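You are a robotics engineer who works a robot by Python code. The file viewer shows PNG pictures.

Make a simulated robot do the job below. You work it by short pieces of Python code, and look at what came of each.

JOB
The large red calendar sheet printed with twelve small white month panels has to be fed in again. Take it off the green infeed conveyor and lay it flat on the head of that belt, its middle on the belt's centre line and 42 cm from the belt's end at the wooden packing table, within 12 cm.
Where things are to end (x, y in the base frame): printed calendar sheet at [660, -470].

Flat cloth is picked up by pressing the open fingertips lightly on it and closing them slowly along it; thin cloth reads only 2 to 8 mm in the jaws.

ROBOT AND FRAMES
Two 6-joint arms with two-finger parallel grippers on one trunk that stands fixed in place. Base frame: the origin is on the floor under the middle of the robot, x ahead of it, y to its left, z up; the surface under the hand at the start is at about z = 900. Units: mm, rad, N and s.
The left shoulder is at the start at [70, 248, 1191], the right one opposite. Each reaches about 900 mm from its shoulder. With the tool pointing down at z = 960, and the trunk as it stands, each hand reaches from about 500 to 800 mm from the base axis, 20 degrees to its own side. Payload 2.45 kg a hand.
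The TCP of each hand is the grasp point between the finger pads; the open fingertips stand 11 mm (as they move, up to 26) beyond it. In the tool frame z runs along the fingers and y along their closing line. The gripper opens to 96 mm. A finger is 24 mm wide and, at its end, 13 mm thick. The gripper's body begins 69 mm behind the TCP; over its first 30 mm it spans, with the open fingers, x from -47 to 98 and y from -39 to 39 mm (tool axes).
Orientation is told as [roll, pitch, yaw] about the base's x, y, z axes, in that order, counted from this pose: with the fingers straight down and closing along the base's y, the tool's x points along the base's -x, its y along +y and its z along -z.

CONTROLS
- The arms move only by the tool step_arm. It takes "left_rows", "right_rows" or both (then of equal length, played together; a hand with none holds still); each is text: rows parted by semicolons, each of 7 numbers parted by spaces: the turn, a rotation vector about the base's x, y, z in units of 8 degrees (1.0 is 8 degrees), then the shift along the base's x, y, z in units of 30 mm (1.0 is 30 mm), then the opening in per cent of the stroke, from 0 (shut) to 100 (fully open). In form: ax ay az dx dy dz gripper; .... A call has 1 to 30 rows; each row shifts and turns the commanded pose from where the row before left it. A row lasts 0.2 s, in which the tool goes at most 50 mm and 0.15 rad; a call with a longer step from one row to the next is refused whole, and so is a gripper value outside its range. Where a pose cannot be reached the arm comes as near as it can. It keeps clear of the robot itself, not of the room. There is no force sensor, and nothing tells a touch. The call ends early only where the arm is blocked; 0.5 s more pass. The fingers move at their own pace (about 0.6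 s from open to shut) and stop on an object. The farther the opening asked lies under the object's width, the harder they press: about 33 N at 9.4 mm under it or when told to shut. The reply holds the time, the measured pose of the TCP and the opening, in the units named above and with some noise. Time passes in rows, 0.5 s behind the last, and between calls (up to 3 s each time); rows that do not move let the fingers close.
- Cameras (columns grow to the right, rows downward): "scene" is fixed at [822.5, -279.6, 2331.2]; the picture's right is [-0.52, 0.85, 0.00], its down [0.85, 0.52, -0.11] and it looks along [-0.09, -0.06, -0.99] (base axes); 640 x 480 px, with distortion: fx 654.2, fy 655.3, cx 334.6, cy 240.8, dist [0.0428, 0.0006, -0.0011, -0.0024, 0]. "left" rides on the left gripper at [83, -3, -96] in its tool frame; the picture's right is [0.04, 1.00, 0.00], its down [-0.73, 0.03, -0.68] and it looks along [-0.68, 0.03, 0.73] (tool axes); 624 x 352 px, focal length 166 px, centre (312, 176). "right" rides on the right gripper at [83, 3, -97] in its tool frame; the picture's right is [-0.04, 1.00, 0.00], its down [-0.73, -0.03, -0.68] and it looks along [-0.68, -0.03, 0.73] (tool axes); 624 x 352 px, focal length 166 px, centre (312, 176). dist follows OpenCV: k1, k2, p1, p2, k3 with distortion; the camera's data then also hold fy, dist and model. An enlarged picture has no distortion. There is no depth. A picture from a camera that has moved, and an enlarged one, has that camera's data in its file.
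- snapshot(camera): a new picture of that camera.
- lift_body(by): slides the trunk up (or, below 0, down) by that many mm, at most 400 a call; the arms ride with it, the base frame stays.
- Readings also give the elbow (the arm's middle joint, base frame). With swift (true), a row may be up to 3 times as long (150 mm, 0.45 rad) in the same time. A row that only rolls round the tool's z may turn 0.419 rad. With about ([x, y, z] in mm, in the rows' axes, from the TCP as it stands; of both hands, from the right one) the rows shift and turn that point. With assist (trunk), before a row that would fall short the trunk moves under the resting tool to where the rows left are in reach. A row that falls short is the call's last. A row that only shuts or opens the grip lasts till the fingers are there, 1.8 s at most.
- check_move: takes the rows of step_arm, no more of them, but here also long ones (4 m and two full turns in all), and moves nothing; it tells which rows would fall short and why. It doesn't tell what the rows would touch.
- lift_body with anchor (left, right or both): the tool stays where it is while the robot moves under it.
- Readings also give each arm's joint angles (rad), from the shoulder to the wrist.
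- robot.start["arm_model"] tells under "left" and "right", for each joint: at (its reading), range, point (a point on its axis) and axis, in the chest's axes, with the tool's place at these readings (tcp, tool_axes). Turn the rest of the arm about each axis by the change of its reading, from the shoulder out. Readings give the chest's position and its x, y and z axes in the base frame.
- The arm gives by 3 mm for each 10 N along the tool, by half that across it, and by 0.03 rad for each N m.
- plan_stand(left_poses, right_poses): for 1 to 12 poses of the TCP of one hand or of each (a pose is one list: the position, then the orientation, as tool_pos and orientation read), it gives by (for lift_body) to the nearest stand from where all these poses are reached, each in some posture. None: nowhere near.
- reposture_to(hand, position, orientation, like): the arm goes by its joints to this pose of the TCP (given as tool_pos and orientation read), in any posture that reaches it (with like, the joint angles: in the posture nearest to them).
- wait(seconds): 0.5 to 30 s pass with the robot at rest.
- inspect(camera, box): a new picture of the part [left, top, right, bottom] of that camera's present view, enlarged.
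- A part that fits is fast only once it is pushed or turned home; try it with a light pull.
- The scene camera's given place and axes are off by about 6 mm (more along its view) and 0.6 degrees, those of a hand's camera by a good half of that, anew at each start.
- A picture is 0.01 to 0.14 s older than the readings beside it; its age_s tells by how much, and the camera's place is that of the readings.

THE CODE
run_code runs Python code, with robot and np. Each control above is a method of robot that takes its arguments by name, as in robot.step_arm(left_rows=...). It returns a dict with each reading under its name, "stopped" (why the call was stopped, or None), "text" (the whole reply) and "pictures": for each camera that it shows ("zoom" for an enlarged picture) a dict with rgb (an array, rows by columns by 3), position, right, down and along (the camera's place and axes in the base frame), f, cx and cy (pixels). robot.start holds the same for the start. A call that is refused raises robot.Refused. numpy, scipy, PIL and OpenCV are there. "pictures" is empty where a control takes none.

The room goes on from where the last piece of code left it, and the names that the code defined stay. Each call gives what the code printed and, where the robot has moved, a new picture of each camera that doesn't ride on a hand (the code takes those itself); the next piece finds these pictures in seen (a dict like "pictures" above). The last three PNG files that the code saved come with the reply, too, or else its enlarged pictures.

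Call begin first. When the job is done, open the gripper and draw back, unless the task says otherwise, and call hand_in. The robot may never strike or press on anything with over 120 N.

Request:
begin()

```text
The code runs in /workdir/runs/start0.
time_s: 0.0
left_tool_pos: [564.2, 246.5, 1112.8]
left_orientation: [0.002, 0.001, 0.0]
left_gripper_width: 95.8
left_joint angles: [2.58, 0.002, 0.0, 1.681, 0.0, -0.895, 0.0]
left_elbow: [299.6, 250.2, 1491.8]
right_tool_pos: [446.2, -466.9, 1113.6]
right_orientation: [0.002, 0.0, 0.002]
right_gripper_width: 96.1
right_joint angles: [2.925, 0.805, 0.0, 1.909, -0.892, -1.127, 0.267]
right_elbow: [157.1, -521.6, 1439.5]
trunk travel left (down, up): [-675.0, 165.0]
chest position: [4.2, -2.0, 1189.9]
chest axes: [[1.0, 0.0004, -0.0033], [-0.0004, 1.0, 0.0012], [0.0033, -0.0012, 1.0]]
at 0 s; pictures: scene
```

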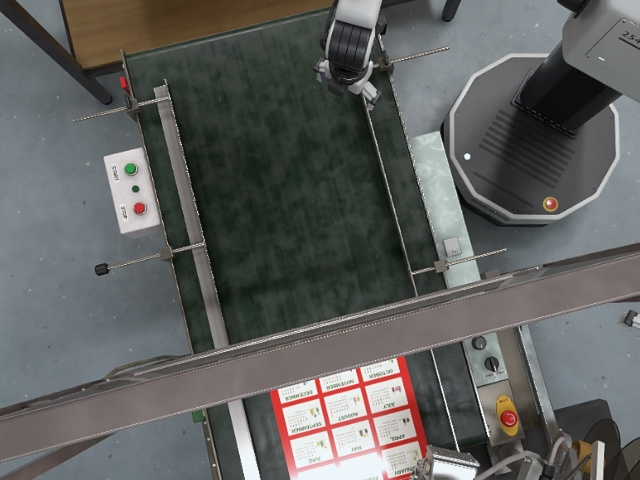

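```python
from PIL import Image
import json
def save(p,name):
    Image.fromarray(np.asarray(p['rgb']).astype(np.uint8)).save(name)
print(robot.start.keys())
for k,v in robot.start.items():
    if k not in('pictures',): print(k, str(v)[:1500])
for c in ['left','right']:
    r=robot.snapshot(camera=c)
    p=r['pictures'][c]
    print({k:v for k,v in p.items() if k!='rgb'})
    Image.fromarray(p['rgb']).resize((1248,704),Image.LANCZOS).save(c+'.png')
p=robot.start['pictures']['scene']
print({k:v for k,v in p.items() if k!='rgb'})
Image.fromarray(p['rgb']).resize((1280,960),Image.LANCZOS).save('scene.png')
```

```text
dict_keys(['stopped', 'text', 'time_s', 'left_tool_pos', 'left_orientation', 'left_gripper_width', 'left_joint angles', 'left_elbow', 'right_tool_pos', 'right_orientation', 'right_gripper_width', 'right_joint angles', 'right_elbow', 'trunk travel left (down, up)', 'chest position', 'chest axes', 'pictures', 'arm_model'])
stopped None
text time_s: 0.0
left_tool_pos: [564.2, 246.5, 1112.8]
left_orientation: [0.002, 0.001, 0.0]
left_gripper_width: 95.8
left_joint angles: [2.58, 0.002, 0.0, 1.681, 0.0, -0.895, 0.0]
left_elbow: [299.6, 250.2, 1491.8]
right_tool_pos: [446.2, -466.9, 1113.6]
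right_orientation: [0.002, 0.0, 0.002]
right_gripper_width: 96.1
right_joint angles: [2.925, 0.805, 0.0, 1.909, -0.892, -1.127, 0.267]
right_elbow: [157.1, -521.6, 1439.5]
trunk travel left (down, up): [-675.0, 165.0]
chest position: [4.2, -2.0, 1189.9]
chest axes: [[1.0, 0.0004, -0.0033], [-0.0004, 1.0, 0.0012], [0.0033, -0.0012, 1.0]]
time_s 0.0
left_tool_pos [564.2, 246.5, 1112.8]
left_orientation [0.002, 0.001, 0.0]
left_gripper_width 95.8
left_joint angles [2.58, 0.002, 0.0, 1.681, 0.0, -0.895, 0.0]
left_elbow [299.6, 250.2, 1491.8]
right_tool_pos [446.2, -466.9, 1113.6]
right_orientation [0.002, 0.0, 0.002]
right_gripper_width 96.1
right_joint angles [2.925, 0.805, 0.0, 1.909, -0.892, -1.127, 0.267]
right_elbow [157.1, -521.6, 1439.5]
trunk travel left (down, up) [-675.0, 165.0]
chest position [4.2, -2.0, 1189.9]
chest axes [[1.0, 0.0004, -0.0033], [-0.0004, 1.0, 0.0012], [0.0033, -0.0012, 1.0]]
arm_model {'left': {'at': [2.57907, 0.00087, 0.0, 1.6811, -0.0007, -0.89553, -0.00017], 'range': [[-1.15192, 2.96706], [-0.40143, 2.56563], [0.0, 0.0], [0.03491, 2.51327], [-2.86234, 2.86234], [-2.00713, 2.00713], [-3.00197, 3.00197]], 'point': [[66.1, 177.4, 0.2], [66.1, 249.7, 0.2], [125.9, 249.9, 95.7], [291.7, 250.4, 302.3], [389.0, 250.4, 264.8], [555.0, 250.2, 133.4], [555.3, 250.1, 78.4]], 'axis': [[0.0, -1.0, 0.0012], [-0.8477, 0.0007, 0.5305], [0.0, 0.0, 0.0], [-0.0005, 1.0, -0.002], [-0.7841, 0.0009, 0.6206], [0.0001, -1.0, 0.0015], [-0.0057, 0.0015, 1.0]], 'slides': [False, False, False, False, False, False, False], 'tcp': [556.1, 249.9, -73.2], 'tool_axes': [[-1.0, 0.0, -0.0057], [0.0, 1.0, -0.0015], [0.0057, -0.0015, -1.0]]}, 'right': {'at': [2.9257, 0.80425, 0.0, 1.90887, -0.89186, -1.12731, 0.26686], 'range': [[-1.15192, 2.96706], [-0.40143, 2.56563], [0.0, 0.0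], [0.03491, 2.51327], [-2.86234, 2.86234], [-2.00713, 2.00713], [-3.00197, 3.00197]], 'point': [[66.1, -174.4, 0.7], [66.1, -246.8, 0.8], [82.6, -327.9, 77.3], [151.4, -517.1, 249.4], [252.7, -514.4, 224.8], [437.6, -463.9, 135.0], [437.9, -464.0, 80.0]], 'axis': [[0.0, -1.0, 0.0012], [0.9775, -0.0003, -0.2111], [0.0, 0.0, 0.0], [0.152, 0.6946, 0.7032], [0.8735, 0.2384, -0.4244], [0.2644, -0.9644, 0.0025], [0.0057, -0.001, -1.0]], 'slides': [False, False, False, False, False, False, False], 'tcp': [438.8, -464.1, -71.6], 'tool_axes': [[-1.0, -0.0007, -0.0057], [-0.0007, 1.0, -0.001], [0.0057, -0.001, -1.0]]}}
{'position': array([ 480.6,  243. , 1209.2]), 'right': array([-0.0393,  0.9992,  0.0016]), 'down': array([0.7338, 0.0277, 0.6788]), 'along': array([ 0.6783,  0.0279, -0.7342]), 'f': 166.3, 'cx': 312.0, 'cy': 176.0, 'age_s': 0.117}
{'position': array([ 364.8, -463.7, 1212.6]), 'right': array([3.860e-02, 9.992e-01, 5.000e-04]), 'down': array([ 0.7344, -0.0287,  0.6781]), 'along': array([ 0.6776, -0.0258, -0.735 ]), 'f': 166.3, 'cx': 312.0, 'cy': 176.0, 'age_s': 0.116}
{'position': array([ 822.5, -279.6, 2331.2]), 'right': array([-0.5195,  0.8545,  0.    ]), 'down': array([ 0.8494,  0.5164, -0.1089]), 'along': array([-0.093 , -0.0566, -0.9941]), 'f': 654.2, 'cx': 334.6, 'cy': 240.8, 'fy': 655.3, 'dist': array([ 0.0428,  0.0006, -0.0011, -0.0024,  0.    ]), 'model': 'radial', 'age_s': 0.126}
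at 0 s; pictures: left.png, right.png, scene.png
```

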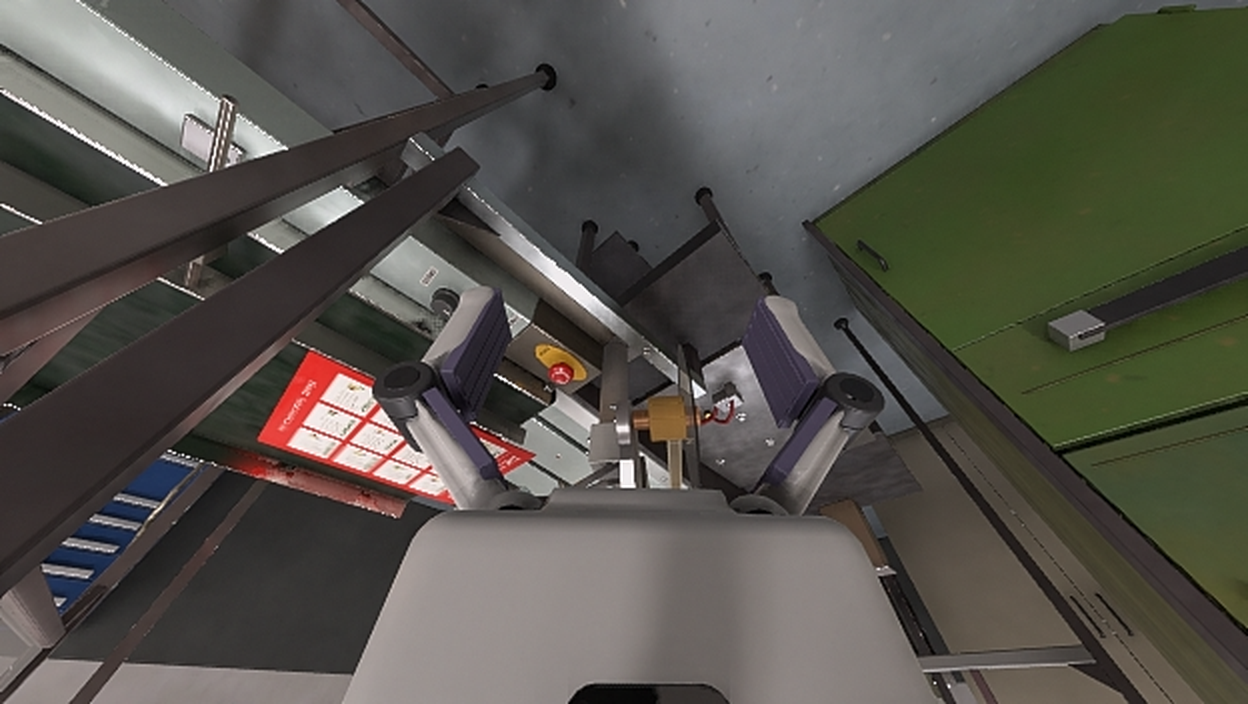

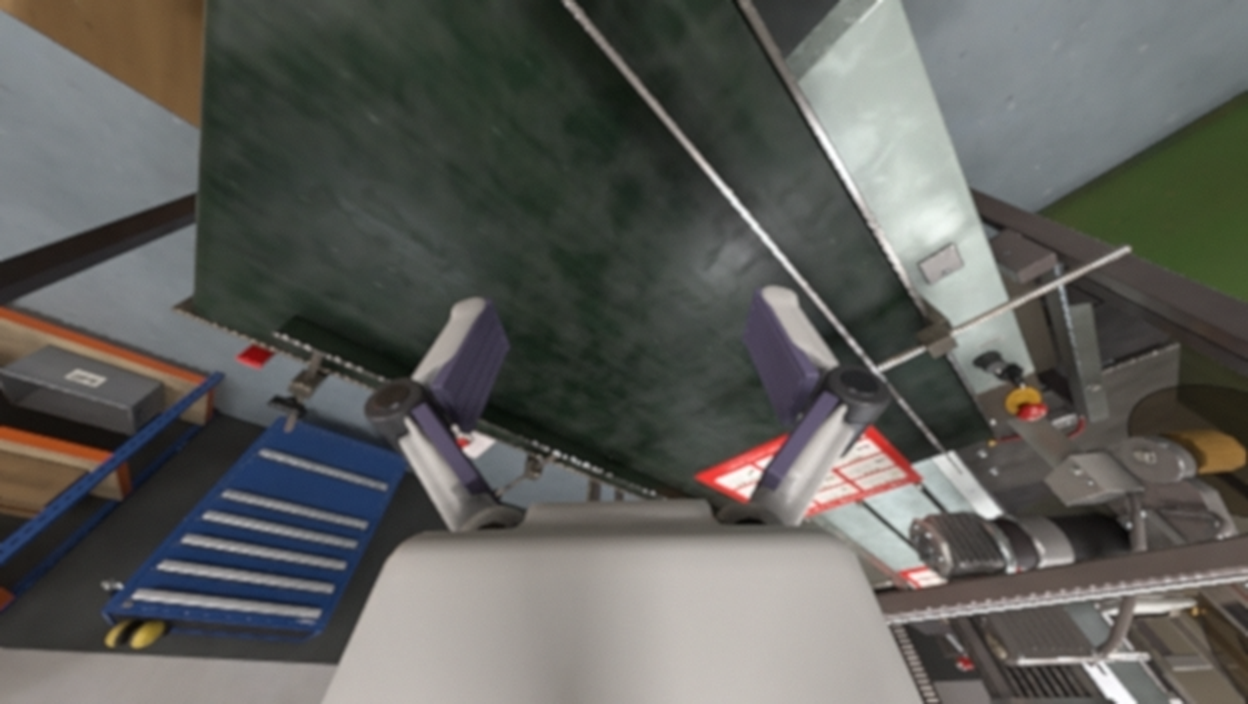

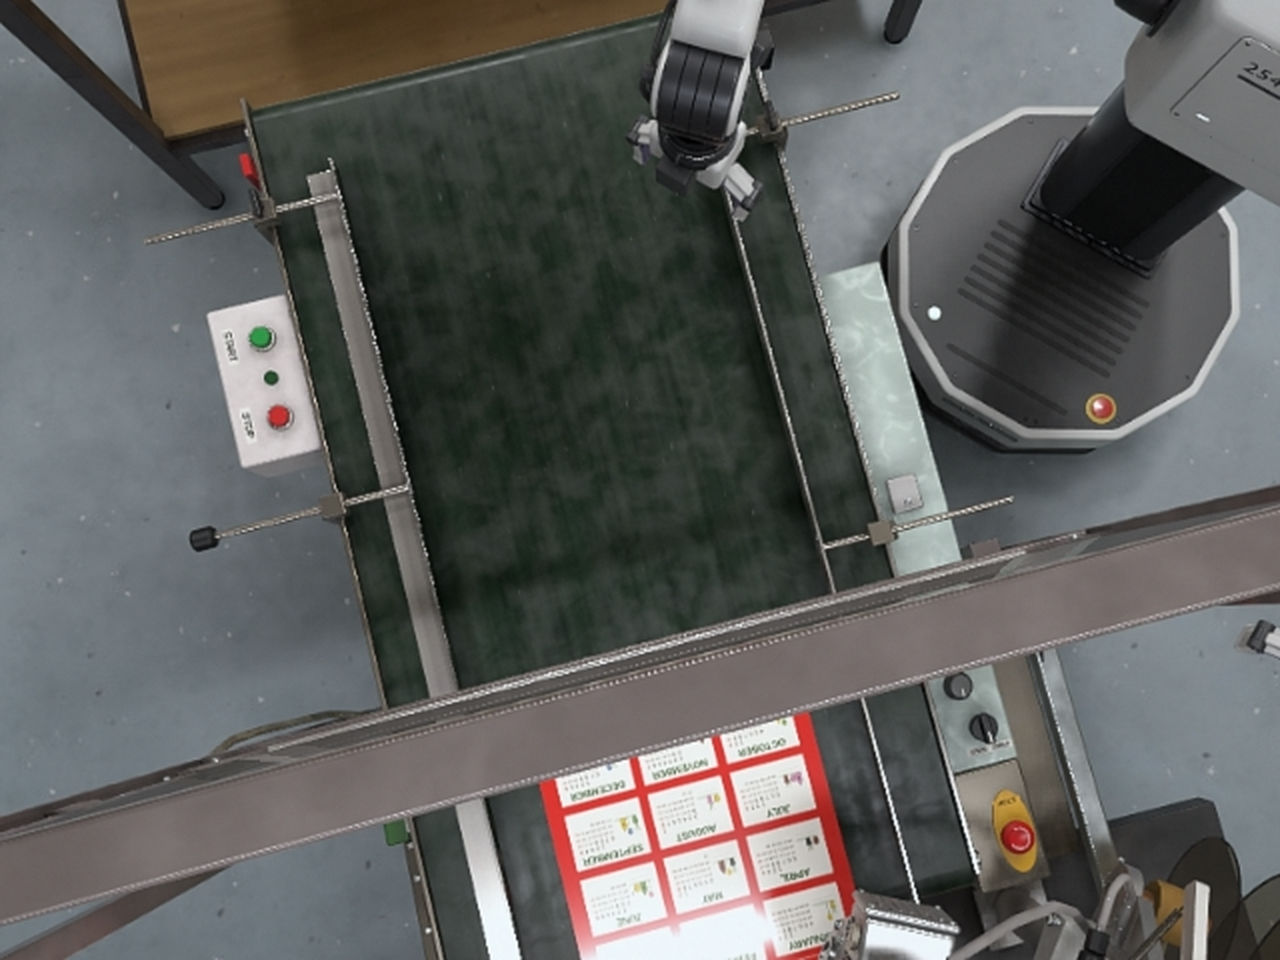

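```python
import cv2
def ray(p,u,v):
    if 'dist' in p and p.get('dist') is not None:
        K=np.array([[p['f'],0,p['cx']],[0,p.get('fy',p['f']),p['cy']],[0,0,1]])
        x,y=cv2.undistortPoints(np.array([[[u,v]]],float),K,np.array(p['dist'],float))[0,0]
    else:
        x=(u-p['cx'])/p['f'];y=(v-p['cy'])/p.get('fy',p['f'])
    d=np.array(p['along'])+x*np.array(p['right'])+y*np.array(p['down'])
    return np.array(p['position'],float),d/np.linalg.norm(d)
def onz(p,u,v,z):
    o,d=ray(p,u,v); return o+d*(z-o[2])/d[2]
def proj(p,X):
    X=np.array(X,float)-np.array(p['position'])
    c=np.array([X@p['right'],X@p['down'],X@p['along']])
    x,y=c[0]/c[2],c[1]/c[2]
    if p.get('dist') is not None:
        k1,k2,p1,p2,k3=p['dist'];r2=x*x+y*y
        rad=1+k1*r2+k2*r2*r2+k3*r2**3
        x,y=x*rad+2*p1*x*y+p2*(r2+2*x*x), y*rad+p1*(r2+2*y*y)+2*p2*x*y
    return np.array([p['cx']+p['f']*x,p['cy']+p.get('fy',p['f'])*y])
def tri(*obs):
    A=np.zeros((3,3));b=np.zeros(3);rs=[]
    for p,u,v in obs:
        o,d=ray(p,u,v);M=np.eye(3)-np.outer(d,d);A+=M;b+=M@o;rs.append((o,M))
    X=np.linalg.solve(A,b)
    return X,[round(float(np.linalg.norm(M@(X-o))),1) for o,M in rs]
np.set_printoptions(precision=1,suppress=True)
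S0=robot.start['pictures']['scene']
for n,(u,v) in dict(beltTL=(126,55),beltTR=(335,8),sheetL=(270,390),sheetR=(404,356),sheetL2=(291,479),sheetR2=(427,447),railL0=(166,82),railL1=(258,479),railR0=(366,105),railR1=(457,449),beltR=(487,440),beltL=(207,410)).items():
    print(n,onz(S0,u,v,900))
print(proj(S0,[660,-470,900]))
L0=robot.snapshot(camera='left')['pictures']['left'];R0=robot.snapshot(camera='right')['pictures']['right']
def shw(p,name,k=2,rot=True):
    im=Image.fromarray(p['rgb']);im=im.resize((im.width*k,im.height*k),Image.LANCZOS)
    if rot: im=im.rotate(180)
    im.save(name)
r=robot.inspect(camera='left',box=[110,150,290,270]);shw(r['pictures']['zoom'],'a.png',1);print(r['pictures']['zoom']['rgb'].shape)
r=robot.inspect(camera='right',box=[330,190,510,320]);shw(r['pictures']['zoom'],'b.png',1)
r=robot.inspect(camera='scene',box=[240,300,540,480]);shw(r['pictures']['zoom'],'c.png',1,False)
```

```text
beltTL [ 573.7 -979.2  900. ]
beltTR [ 233.5 -636.2  900. ]
sheetL [1034.7 -312.4  900. ]
sheetR [ 824.1 -103.4  900. ]
sheetL2 [1166.7 -177.4  900. ]
sheetR2 [961.9  34.8 900. ]
railL0 [ 579.3 -869.9  900. ]
railL1 [1202.4 -236.8  900. ]
railR0 [ 390.1 -459.8  900. ]
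railR1 [932.3  91.  900. ]
beltR [883.2 136.  900. ]
beltL [1139.1 -404.9  900. ]
[299.2 204.4]
(352, 624, 3)
at 0 s; pictures: a.png, b.png, c.png
```

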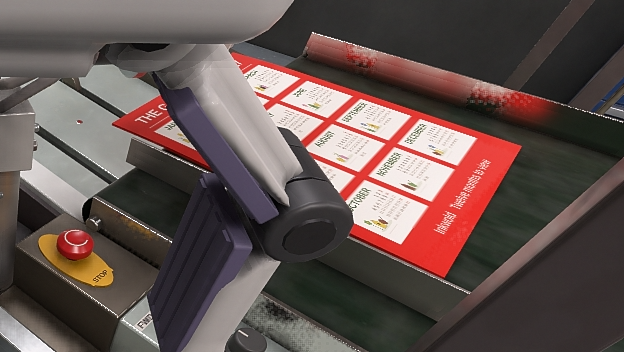

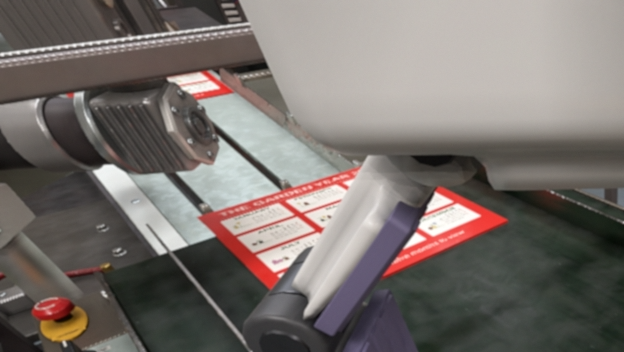

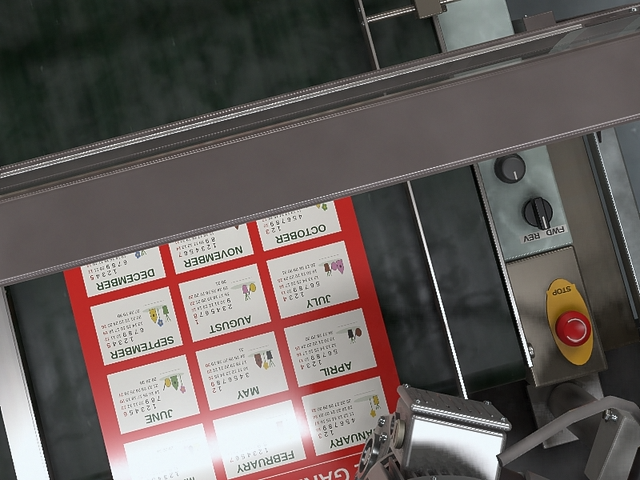

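```python
def zoom(cam,box):
    return robot.inspect(camera=cam,box=box)['pictures']['zoom']
def R(p,u,v,k=1):
    h,w=p['rgb'].shape[:2]
    return (p,w-1-(u+0.5)/k+0.5,h-1-(v+0.5)/k+0.5)
def N(p,u,v,k=1):
    return (p,(u+0.5)/k-0.5,(v+0.5)/k-0.5)
ZA=zoom('left',[110,150,290,270]);ZB=zoom('right',[330,190,510,320])
print({k:v for k,v in ZA.items() if k!='rgb'})
print('far-near corner',tri(R(ZA,521,146),R(ZB,508,221)))
print('top-left corner',tri(R(ZA,112,123),R(ZB,198,217)))
for n,a in dict(c1=R(ZA,521,146),c2=R(ZA,445,277),c3=R(ZA,112,123),d1=R(ZB,508,221),d3=R(ZB,198,217)).items():
    print(n,onz(*a,900))
shw(L0,'a.png',2);shw(R0,'b.png',2)
```

```text
{'position': array([ 480.6,  243. , 1209.2]), 'right': array([-0.,  1.,  0.]), 'down': array([0.7, 0. , 0.7]), 'along': array([ 0.7,  0. , -0.7]), 'f': 487.7, 'cx': 640.5, 'cy': 76.3, 'age_s': 0.117}
far-near corner (array([ 988.5, -349.9,  899.8]), [0.4, 0.4])
top-left corner (array([1022.7,  107.7,  898.6]), [1.0, 1.0])
c1 [ 988.9 -350.1  900. ]
c2 [ 778.6 -141.9  900. ]
c3 [1022.2  107.9  900. ]
d1 [ 987.2 -350.1  900. ]
d3 [1017.3  103.5  900. ]
at 0 s; pictures: a.png, b.png
```

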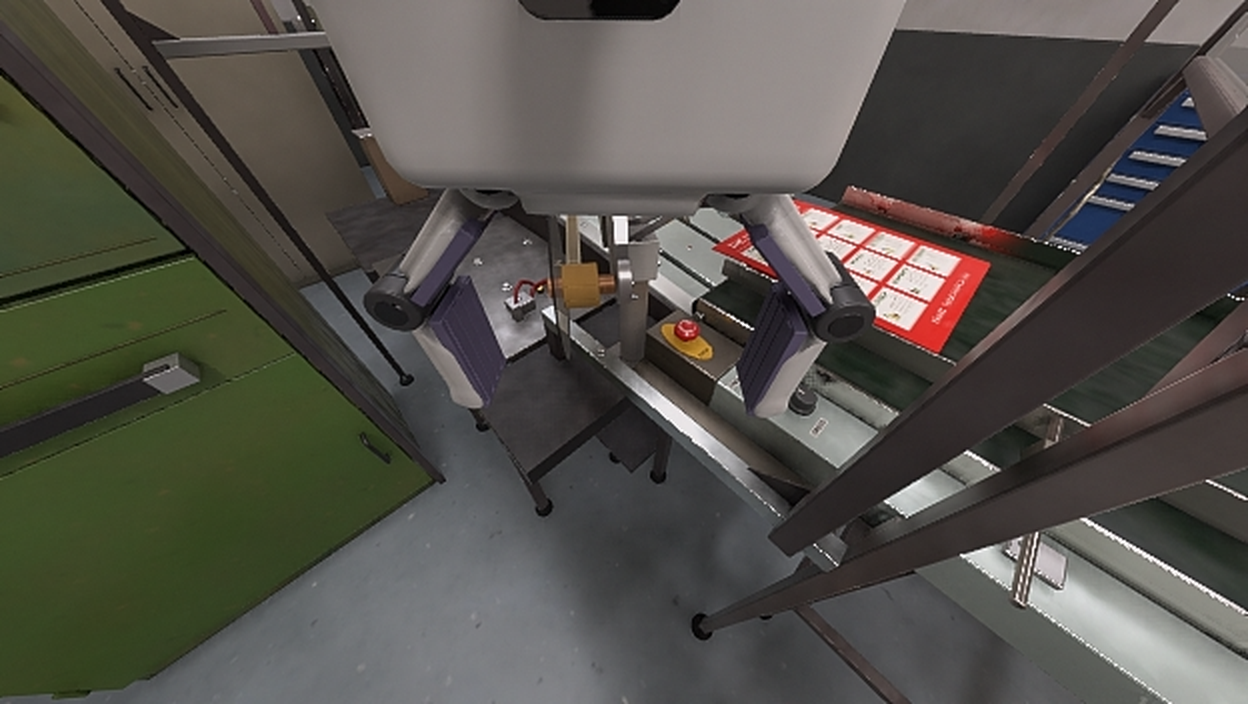

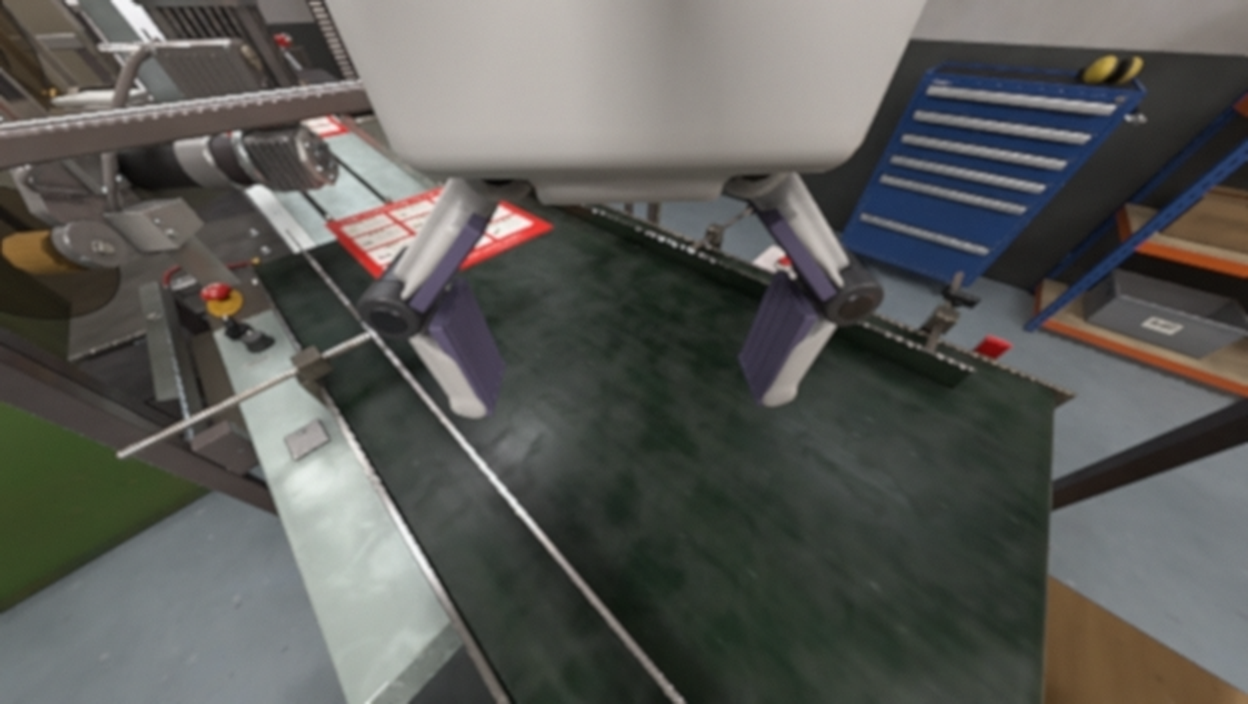

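```python
Z1=zoom('right',[400,200,624,352]);shw(Z1,'a.png',2)
Z2=zoom('left',[0,20,280,200]);shw(Z2,'b.png',2)
Z3=zoom('scene',[400,200,640,380]);shw(Z3,'c.png',2,False)
U=np.array([0.70,0.714,0]);U/=np.linalg.norm(U);V=np.array([U[1],-U[0],0])
def sw(X): X=np.array(X,float); return np.array([X@U,X@V,X[2]])
def xy(s,w,z): return s*U+w*V+np.array([0,0,z])
f=onz(*R(L0,700,627,2),0);print(f,sw(f))
for X in [[988.9,-350.1,900],[778.6,-141.9,900],[1022,108,900],[660,-470,900],[70,-248,1191],[70,248,1191]]: print(sw(X))
```

```text
[552.7  30.8   0. ] [408.9 373.1   0. ]
[442.3 951.2 900. ]
[443.7 655.3 900. ]
[792.6 654.2 900. ]
[126.4 800.3 900. ]
[-128.1  223.6 1191. ]
[ 226.1 -123.6 1191. ]
at 0 s; pictures: a.png, b.png, c.png
```

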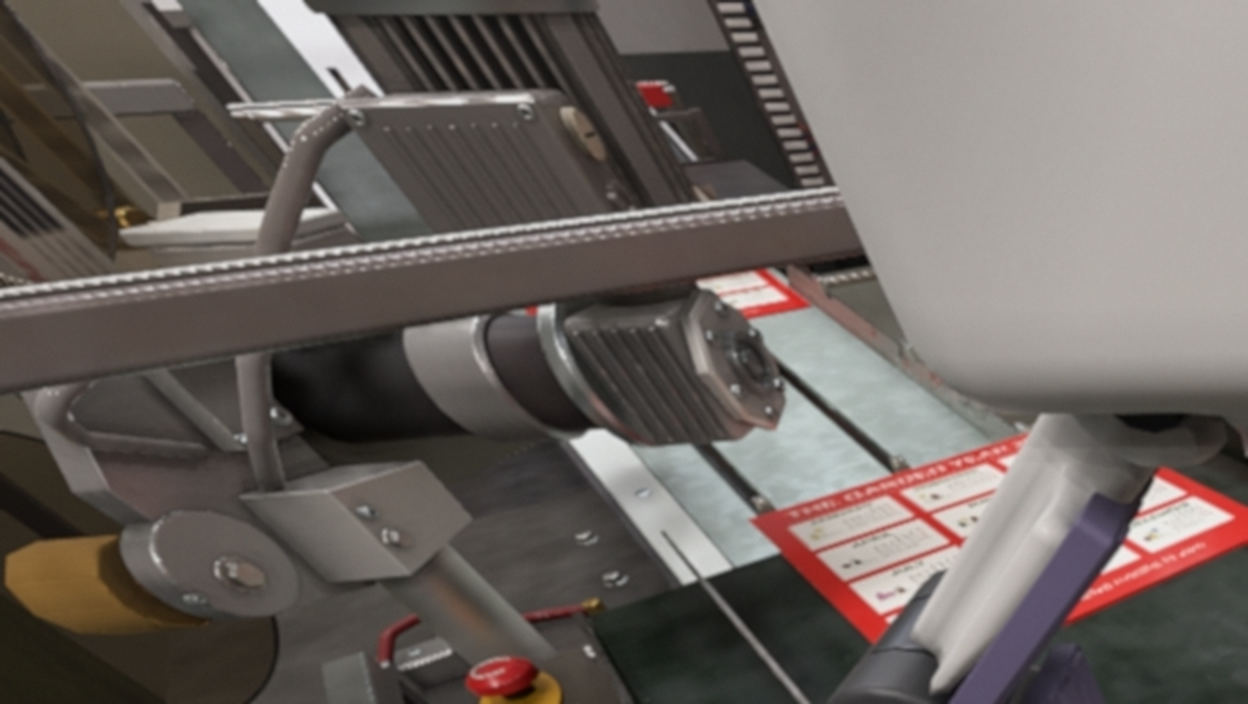

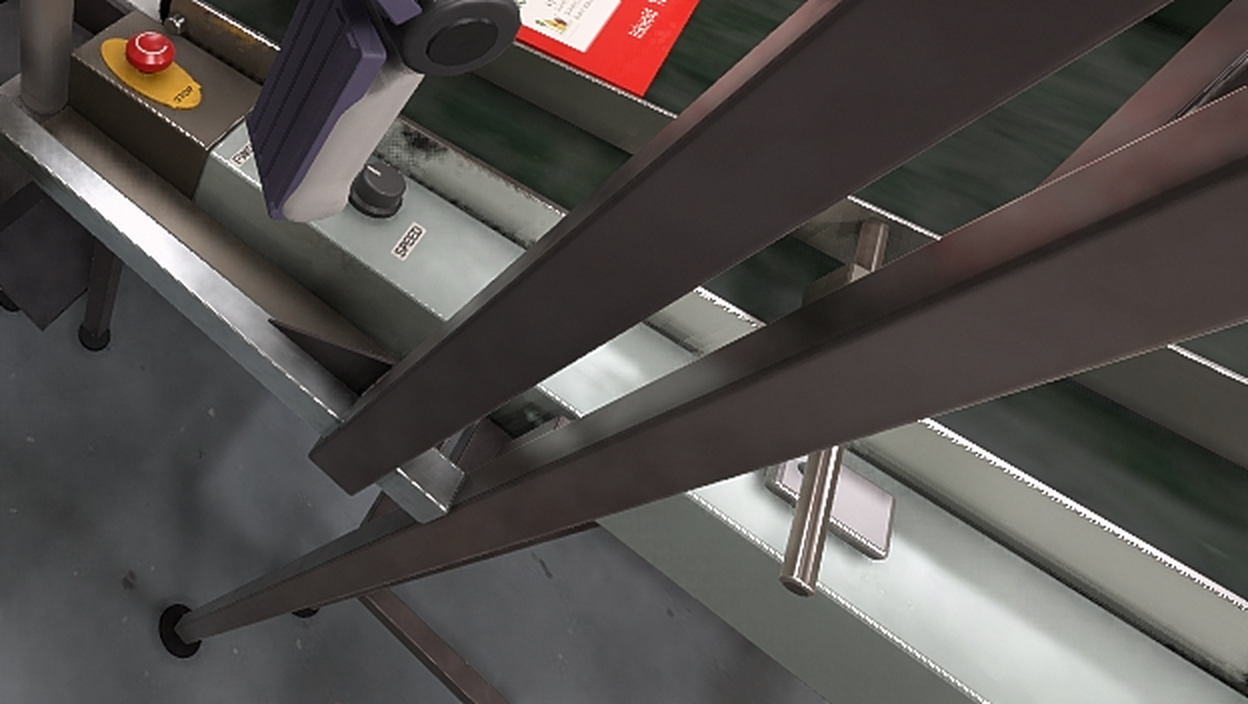

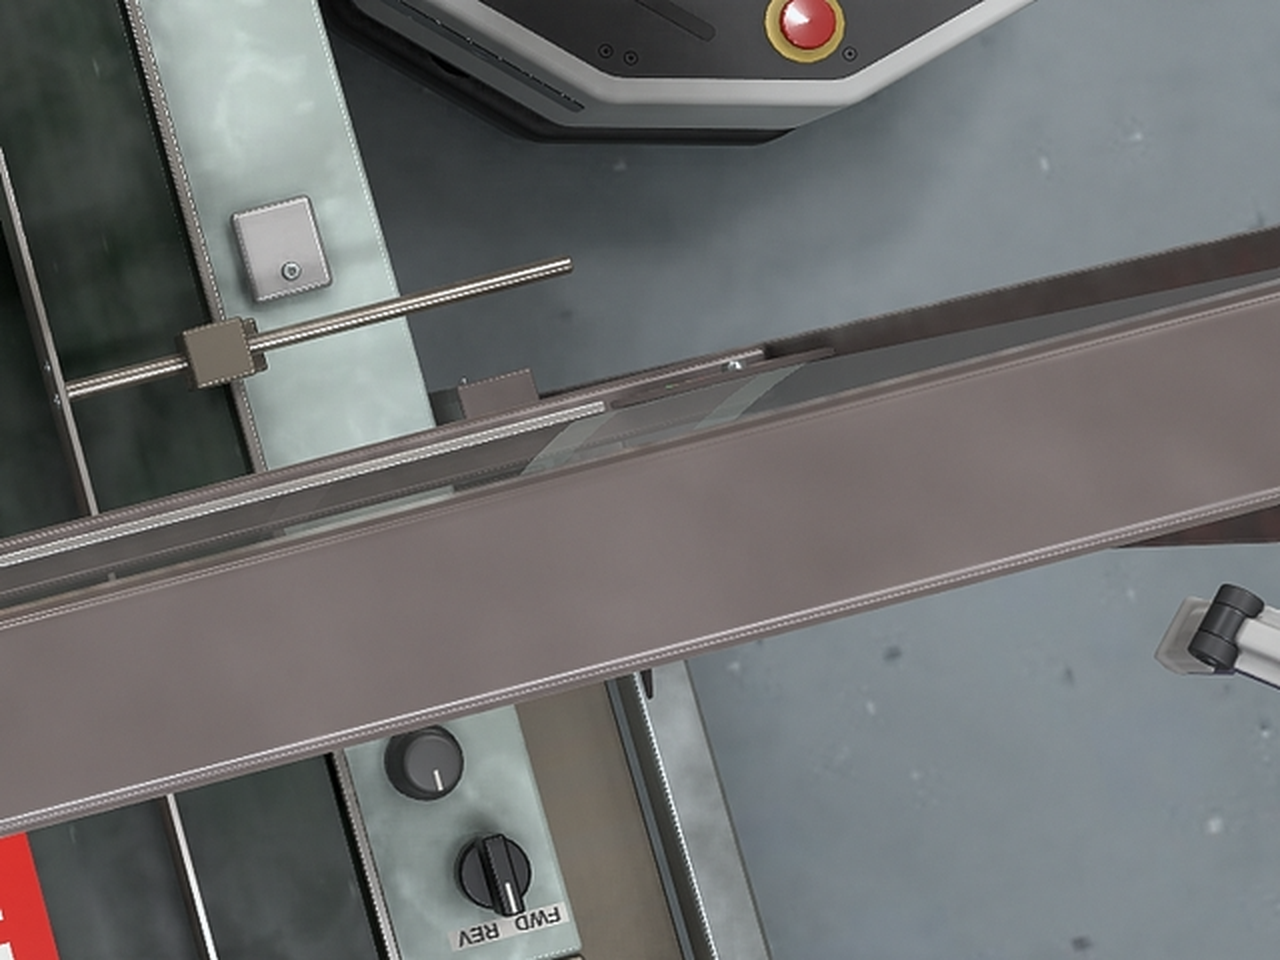

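```python
from scipy.spatial.transform import Rotation as Ro
from scipy.optimize import least_squares
AM=robot.start['arm_model']
def fk(q,hand='right',chest=None):
    m=AM[hand];Rm=np.eye(3);t=np.zeros(3);pts=[]
    for i in range(7):
        p=np.array(m['point'][i]);a=np.array(m['axis'][i])
        pts.append(Rm@p+t)
        if np.linalg.norm(a)<.5: continue
        Ri=Ro.from_rotvec(a/np.linalg.norm(a)*(q[i]-m['at'][i])).as_matrix()
        t=t+Rm@(p-Ri@p);Rm=Rm@Ri
    tcp=Rm@np.array(m['tcp'])+t;T=Rm@np.array(m['tool_axes']).T
    cp,ca=chest if chest else (np.array(last['chest position']),np.array(last['chest axes']).T)
    return ca@tcp+cp,ca@T,[ca@p+cp for p in pts]
last=robot.start
R00=np.diag([-1.,1,-1])
def o2R(o): return Ro.from_euler('xyz',o).as_matrix()@R00
def R2o(Rm): return Ro.from_matrix(Rm@R00.T).as_euler('xyz')
print(fk(last['right_joint angles'])[:2])
def toolR(az,tilt,camtop=True):
    az,tilt=np.radians([az,tilt]);h=np.array([np.cos(az),np.sin(az),0]);k=np.array([0,0,1.])
    z=h*np.sin(tilt)-k*np.cos(tilt);x=h*np.cos(tilt)+k*np.sin(tilt)
    if not camtop:x=-x
    return np.array([x,np.cross(z,x),z]).T
def ik(P,Rm,dz=0,seeds=None,hand='right'):
    ch=(np.array(last['chest position'])+[0,0,dz],np.array(last['chest axes']).T)
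    rg=np.array(AM[hand]['range']);idx=[0,1,3,4,5,6];sols=[]
    def f(x):
        q=np.zeros(7);q[idx]=x;p,T,_=fk(q,hand,ch)
        return np.r_[p-P,200*Ro.from_matrix(T@Rm.T).as_rotvec()]
    if seeds is None: seeds=[[2.0,.1,0,1,a,b,c] for a in(-2,0,2) for b in(-.8,.8) for c in(-2.5,0,2.5)]
    for s in seeds:
        r=least_squares(f,np.clip(np.array(s)[idx],rg[idx,0]+1e-3,rg[idx,1]-1e-3),bounds=(rg[idx,0],rg[idx,1]),max_nfev=60)
        q=np.zeros(7);q[idx]=r.x
        if np.linalg.norm(r.fun)<1.5 and not any(np.abs(q-o).max()<.1 for o,_ in sols): sols.append((q,fk(q,hand,ch)[2]))
    return sols
for e in (0.035,.2,.3,.4,.6,.8):
    q=[2,0,0,e,0,0,0];pts=fk(q)[2];print(e,np.linalg.norm(pts[5]-pts[1]))
np.set_printoptions(precision=2,suppress=True)
for az in (10,25,45):
  for tilt in (45,):
    for dz in (-50,-130):
      for q,pts in ik(xy(480,705,915),toolR(az,tilt),dz): print(az,tilt,dz,q,'elbow',sw(pts[3]).round(),'wrist',sw(pts[5]).round())
# guard bar in (s,z)
for u,v in [(0,295),(830,190),(0,318),(830,215),(0,388),(830,258)]:
    o,d=ray(*R(Z1,u,v,2));o=sw(o);d=sw(d);print((u,v),[ (s,(o+d*(s-o[0])/d[0]).round()[1:]) for s in (380,400,420)])
```

```text
(array([ 442.9, -465.8, 1115.9]), array([[-1., -0.,  0.],
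       [-0.,  1.,  0.],
       [-0.,  0., -1.]]))
0.035 687.964464913208
0.2 689.7679385862069
0.3 688.5966873132527
0.4 685.7193446579547
0.6 674.8802790435146
0.8 657.3620484106353
10 45 -50 [ 1.9  -0.13  0.    0.99 -2.61  0.13 -0.53] elbow [ 160.  450. 1230.] wrist [ 361.  620. 1061.]
10 45 -50 [ 1.9  -0.13  0.    0.99  0.53 -0.13  2.61] elbow [ 160.  450. 1230.] wrist [ 361.  620. 1061.]
10 45 -130 [ 2.04 -0.13  0.    1.03 -2.78  0.24 -0.35] elbow [ 149.  438. 1201.] wrist [ 361.  620. 1061.]
10 45 -130 [ 2.04 -0.13  0.    1.03  0.36 -0.24  2.79] elbow [ 149.  438. 1201.] wrist [ 361.  620. 1061.]
25 45 -50 [ 1.87 -0.06  0.    0.93 -2.15  0.33 -1.23] elbow [ 146.  471. 1220.] wrist [ 343.  654. 1061.]
25 45 -50 [ 1.87 -0.06  0.    0.93  0.99 -0.33  1.91] elbow [ 146.  471. 1220.] wrist [ 343.  654. 1061.]
25 45 -130 [ 2.01 -0.06  0.    0.97 -2.34  0.4  -1.01] elbow [ 135.  460. 1192.] wrist [ 343.  654. 1061.]
25 45 -130 [ 2.01 -0.06  0.    0.97  0.8  -0.4   2.13] elbow [ 135.  460. 1191.] wrist [ 343.  654. 1061.]
45 45 -50 [ 1.75  0.01  0.    0.66 -2.24  0.7  -1.39] elbow [ 132.  495. 1177.] wrist [ 334.  703. 1061.]
45 45 -50 [ 1.75  0.01  0.    0.66  0.9  -0.7   1.75] elbow [ 132.  495. 1177.] wrist [ 334.  704. 1061.]
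45 45 -130 [ 1.9   0.01  0.    0.71 -2.32  0.76 -1.29] elbow [ 126.  488. 1151.] wrist [ 334.  703. 1061.]
45 45 -130 [ 1.9   0.01  0.    0.71  0.82 -0.76  1.85] elbow [ 126.  488. 1151.] wrist [ 334.  704. 1061.]
(0, 295) [(380, array([ 503., 1155.])), (400, array([ 500., 1152.])), (420, array([ 496., 1149.]))]
(830, 190) [(380, array([ 714., 1154.])), (400, array([ 719., 1152.])), (420, array([ 725., 1149.]))]
(0, 318) [(380, array([ 499., 1150.])), (400, array([ 496., 1147.])), (420, array([ 492., 1144.]))]
(830, 215) [(380, array([ 709., 1147.])), (400, array([ 715., 1144.])), (420, array([ 720., 1141.]))]
(0, 388) [(380, array([ 487., 1135.])), (400, array([ 482., 1132.])), (420, array([ 478., 1128.]))]
(830, 258) [(380, array([ 702., 1133.])), (400, array([ 707., 1129.])), (420, array([ 712., 1126.]))]
at 0 s; pictures: none, as the robot has not moved
```

```python
for u,v in [(0,545),(760,345),(0,625),(1279,285),(0,832),(1279,500)]:
    print((u,v),[sw(onz(*N(Z3,u,v,2),z)).round() for z in (1150,1500,1900)])
P=xy(100,740,1090);Rm=toolR(45,40)
sols=ik(P,Rm)
for q,pts in sols: print(q,sw(pts[3]).round(),sw(pts[5]).round())
q=[q for q,_ in sols if q[5]<0][0]
q0=np.array(last['right_joint angles'])
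for a in np.linspace(0,1,6):
    p,T,pts=fk(q0+(q-q0)*a);print(sw(p).round(),sw(pts[3]).round(),sw(pts[5]).round())
```

```text
(0, 545) [array([ 387.,  666., 1150.]), array([ 384.,  700., 1500.]), array([ 380.,  740., 1900.])]
(760, 345) [array([ 385.,  399., 1150.]), array([ 382.,  513., 1500.]), array([ 379.,  643., 1900.])]
(0, 625) [array([ 413.,  673., 1150.]), array([ 402.,  705., 1500.]), array([ 389.,  743., 1900.])]
(1279, 285) [array([ 409.,  223., 1150.]), array([ 399.,  389., 1500.]), array([ 388.,  579., 1900.])]
(0, 832) [array([ 479.,  690., 1150.]), array([ 448.,  718., 1500.]), array([ 414.,  749., 1900.])]
(1279, 500) [array([ 478.,  244., 1150.]), array([ 448.,  404., 1500.]), array([ 413.,  586., 1900.])]
[ 2.6   0.82  0.    1.59 -0.   -0.65  1.79] [-214.  530. 1394.] [ -33.  739. 1248.]
[ -23.  642. 1116.] [-261.  476. 1438.] [ -23.  642. 1322.]
[   8.  646. 1106.] [-251.  487. 1431.] [ -23.  663. 1309.]
[  38.  658. 1100.] [-241.  499. 1423.] [ -24.  683. 1295.]
[  64.  678. 1096.] [-231.  509. 1415.] [ -26.  703. 1280.]
[  86.  706. 1093.] [-222.  520. 1405.] [ -29.  721. 1265.]
[ 100.  740. 1090.] [-214.  530. 1394.] [ -33.  739. 1248.]
at 0 s; pictures: none, as the robot has not moved
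```

```python
def st(r):
    global last
    last=r
    print('t',r['time_s'],'stopped',r['stopped'],'swz',sw(r['right_tool_pos']).round(1),'ori',r['right_orientation'],'grip',r['right_gripper_width'],'q',r['right_joint angles'],'elbow',sw(r['right_elbow']).round(),'chest z',r['chest position'][2])
r=robot.reposture_to(hand='right',position=P.tolist(),orientation=R2o(Rm).tolist(),like=q.tolist());st(r)
print(o2R(r['right_orientation']),Rm)
def snap(c='right',name='a.png',k=2):
    p=robot.snapshot(camera=c)['pictures'][c]
    if name: shw(p,name,k,c!='scene')
    return p
R1=snap()
```

```text
t 2.7 stopped None swz [ 100.2  740.  1090.4] ori [-0.003, 0.7, -2.355] grip 96.1 q [2.62, 0.829, 0.0, 1.609, -0.021, -0.642, 1.806] elbow [-215.  529. 1394.] chest z 1189.9
[[ 0.54  0.71  0.45]
 [ 0.54 -0.7   0.46]
 [ 0.64 -0.   -0.76]] [[ 0.54  0.71  0.45]
 [ 0.54 -0.71  0.45]
 [ 0.64  0.   -0.77]]
at 3 s; pictures: scene, a.png
```

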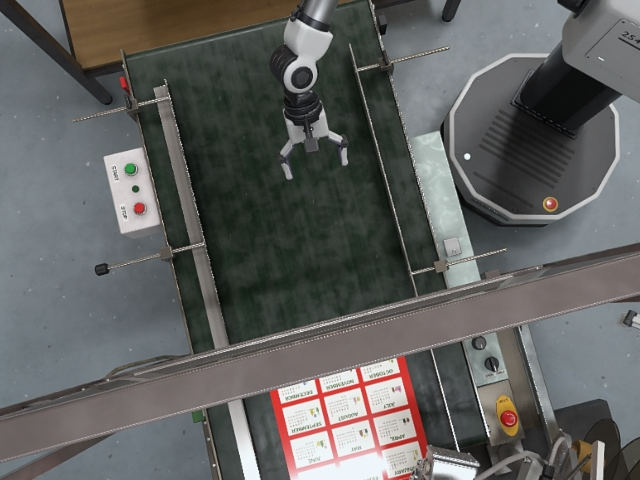

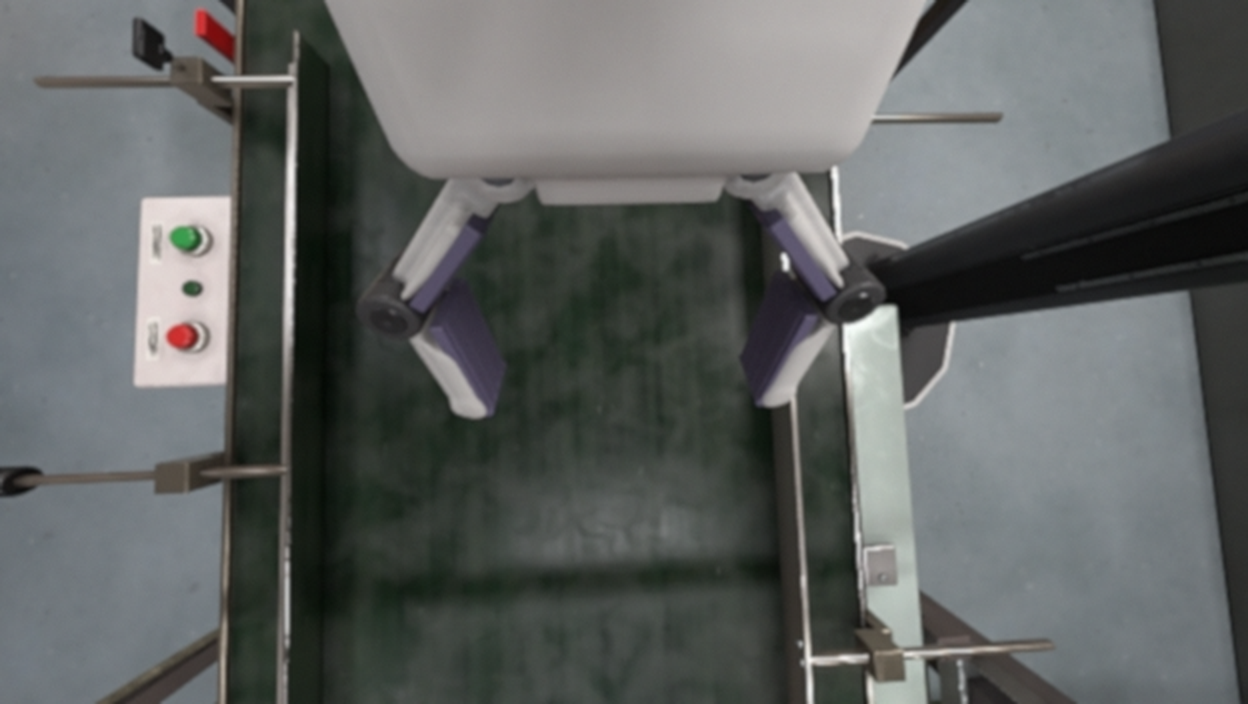

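```python
def snap(c='right',name='a.png',k=2):
    p=robot.snapshot(camera=c)['pictures'][c]
    if name: shw(p,name,k,c=='left')
    return p
FZ={}
for g in (100,75,50,25,0):
    r=robot.step_arm(right_rows=f"0 0 0 0 0 0 {g}");last=r
    FZ[g]=(zoom('right',[212,100,412,212]),r)
    print(g,r['right_gripper_width'])
im=Image.new('RGB',(1248,1056))
for i,g in enumerate(FZ): im.paste(Image.fromarray(FZ[g][0]['rgb']),((i%2)*624,(i//2)*352))
im.save('a.png')
r=robot.step_arm(right_rows="0 0 0 0 0 0 100");st(r)
```

```text
100 96.1
75 72.1
50 48.3
25 23.9
0 0.0
t 6.8 stopped None swz [ 100.2  740.2 1090.4] ori [-0.003, 0.699, -2.356] grip 96.2 q [2.618, 0.827, 0.0, 1.607, -0.021, -0.644, 1.805] elbow [-219.  528. 1395.] chest z 1189.9
at 7 s; pictures: scene, a.png
```

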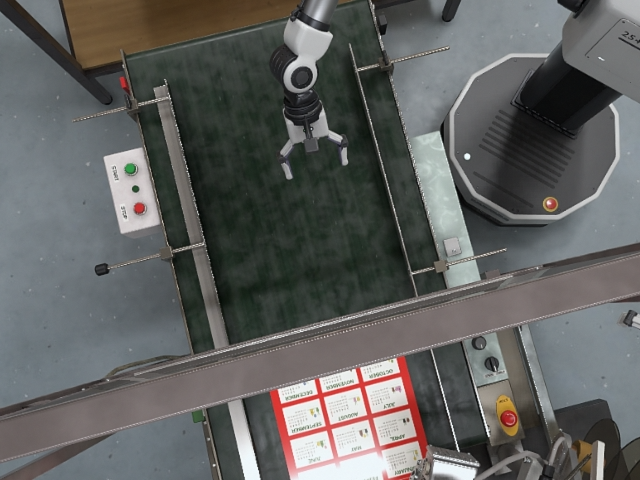

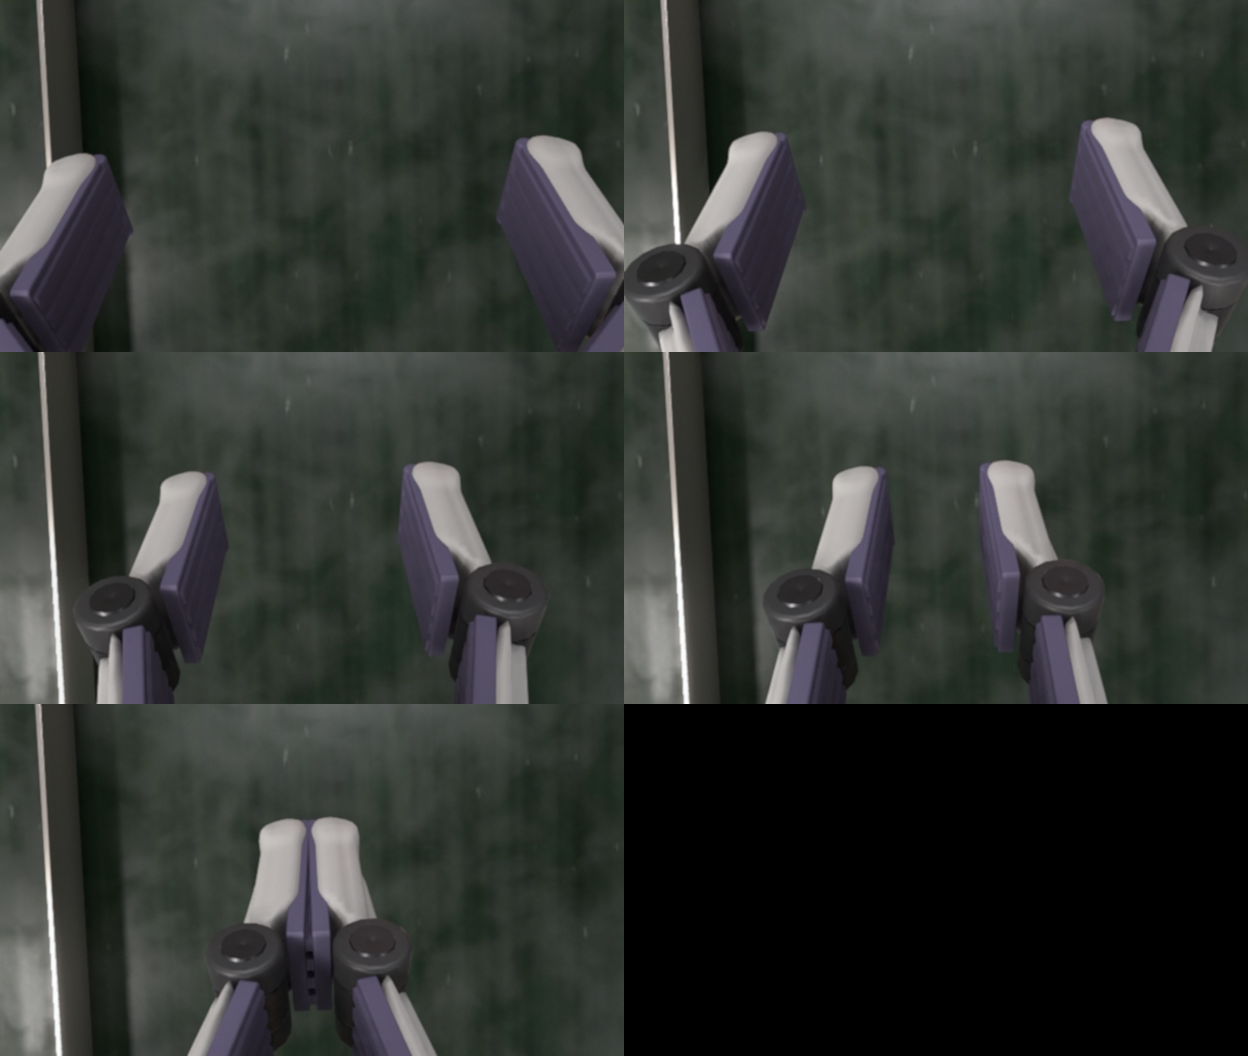

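```python
pts={100:[(104,155),(521,138),(133,229),(497,217)],75:[(785-624,134),(1086-624,121),(806-624,206),(1069-624,197)],50:[(212,473-352),(407,464-352),(228,543-352),(398,536-352)],25:[(884,468-352),(982,463-352),(894,537-352),(978,533-352)],0:[(308,820-704),(308,820-704)]}
pts[25]=[(u-624,v) for u,v in pts[25]]
for g,l in pts.items():
    p,r=FZ[g];T=o2R(r['right_orientation']);t=np.array(r['right_tool_pos']);out=[]
    for i,(u,v) in enumerate(l):
        o,d=ray(p,u,v);o=T.T@(o-t);d=T.T@d
        x=11 if i<2 else -11
        out.append((o+d*(x-o[0])/d[0]).round(1))
    print(g,out)
for az,w in ((45,725),(30,760),(15,790)):
  for tilt in (45,50):
    for dz in (-100,):
      for q,pp in ik(xy(470,w,922),toolR(az,tilt),dz,seeds=[[2,0,0,.7,.8,-.6,1.8]]): print(az,w,tilt,dz,q,'elbow',sw(pp[3]).round(),'wrist',sw(pp[5]).round())
```

```text
100 [array([ 11. , -51.3,  17.7]), array([11. , 56.2, 18.6]), array([-11. , -48.7,  13.3]), array([-11. ,  53.2,  13.4])]
75 [array([ 11. , -39.3,  24.5]), array([11. , 40.9, 25.7]), array([-11. , -37.7,  20.9]), array([-11. ,  38.5,  21.2])]
50 [array([ 11. , -26.3,  30.2]), array([11. , 27.2, 31.2]), array([-11. , -24.9,  27.3]), array([-11. ,  25.9,  28. ])]
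25 [array([ 11. , -13.2,  33.5]), array([11. , 14.2, 34.3]), array([-11. , -12.3,  30.9]), array([-11. ,  13.2,  31.5])]
0 [array([11. , -0.6, 30.8]), array([11. , -0.6, 30.8])]
45 725 45 -100 [ 1.82  0.04  0.    0.62  0.81 -0.79  1.85] elbow [ 121.  501. 1152.] wrist [ 324.  724. 1068.]
45 725 50 -100 [ 1.84  0.06  0.    0.71  0.99 -0.74  1.67] elbow [ 116.  503. 1160.] wrist [ 312.  723. 1055.]
30 760 45 -100 [ 1.81  0.03  0.    0.6   0.68 -0.62  2.14] elbow [ 124.  499. 1148.] wrist [ 329.  721. 1068.]
30 760 50 -100 [ 1.84  0.04  0.    0.72  0.92 -0.53  1.9 ] elbow [ 119.  500. 1161.] wrist [ 318.  718. 1055.]
15 790 45 -100 [ 1.76  0.01  0.    0.49  0.38 -0.54  2.62] elbow [ 132.  495. 1130.] wrist [ 344.  716. 1068.]
15 790 50 -100 [ 1.82  0.01  0.    0.66  0.61 -0.37  2.38] elbow [ 128.  494. 1151.] wrist [ 334.  709. 1055.]
at 7 s; pictures: none, as the robot has not moved
```

```python
def ext(g): return 26-15*((max(g,10)-10)/86)**2
r=robot.lift_body(by=-80,anchor='both');st(r)
cP=np.array(r['right_tool_pos'],float);cR=o2R(r['right_orientation']);cG=100
def mkrows(way,step=20,rstep=0.08):
    P0,R0_,G0=cP.copy(),cR.copy(),cG;rows=[]
    for wp in way:
        P,Rm,G=wp[:3]
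        P=P0 if P is None else np.array(P,float);Rm=R0_ if Rm is None else Rm;G=G0 if G is None else G
        rv=Ro.from_matrix(Rm@R0_.T).as_rotvec()
        n=wp[3] if len(wp)>3 else max(1,int(np.ceil(max(np.linalg.norm(P-P0)/step,np.linalg.norm(rv)/rstep))))
        for i in range(n):
            rows.append(list(np.degrees(rv)/8/n)+list((P-P0)/30/n)+[G0+(G-G0)*(i+1)/n])
        P0,R0_,G0=P,Rm,G
    return rows,(P0,R0_,G0)
def txt(rows): return '; '.join(' '.join(f'{x:.5f}' for x in r) for r in rows)
def go(way,step=20,rstep=0.08,quiet=False):
    global cP,cR,cG,last
    rows,end=mkrows(way,step,rstep)
    for i in range(0,len(rows),30):
        r=robot.step_arm(right_rows=txt(rows[i:i+30]));last=r
        if r['stopped']:
            st(r);print(r['text']);cP=np.array(r['right_tool_pos'],float);cR=o2R(r['right_orientation']);raise RuntimeError('stopped')
    cP,cR,cG=end
    if not quiet: st(r)
    print('  cmd',sw(cP).round(1),'err',(sw(r['right_tool_pos'])-sw(cP)).round(1),'rot err',(1000*sw(Ro.from_matrix(o2R(r['right_orientation'])@cR.T).as_rotvec())).round(0),'g',r['right_gripper_width'])
    return r
RG=toolR(30,47)
rows,_=mkrows([(xy(290,750,975),RG,100),(xy(470,765,950),RG,100),(xy(470,765,920),RG,100)],step=40)
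print(robot.check_move(right_rows=txt(rows))['text'])
go([(xy(290,750,975),RG,100)])
R2=snap()
```

```text
t 8.6 stopped None swz [ 100.2  740.1 1091.8] ori [-0.001, 0.699, -2.355] grip 96.2 q [2.74, 0.773, 0.0, 1.539, -0.059, -0.801, 1.929] elbow [-225.  504. 1344.] chest z 1111.0
every row is in reach
t 11.4 stopped None swz [290.6 749.1 973.1] ori [0.0, 0.82, -2.615] grip 96.2 q [2.269, 0.335, 0.0, 1.477, 1.15, -0.407, 1.288] elbow [ -12.  523. 1317.] chest z 1110.9
  cmd [290. 750. 975.] err [ 0.6 -0.9 -1.9] rot err [ 0. -0.  3.] g 96.2
at 11 s; pictures: scene, a.png
```

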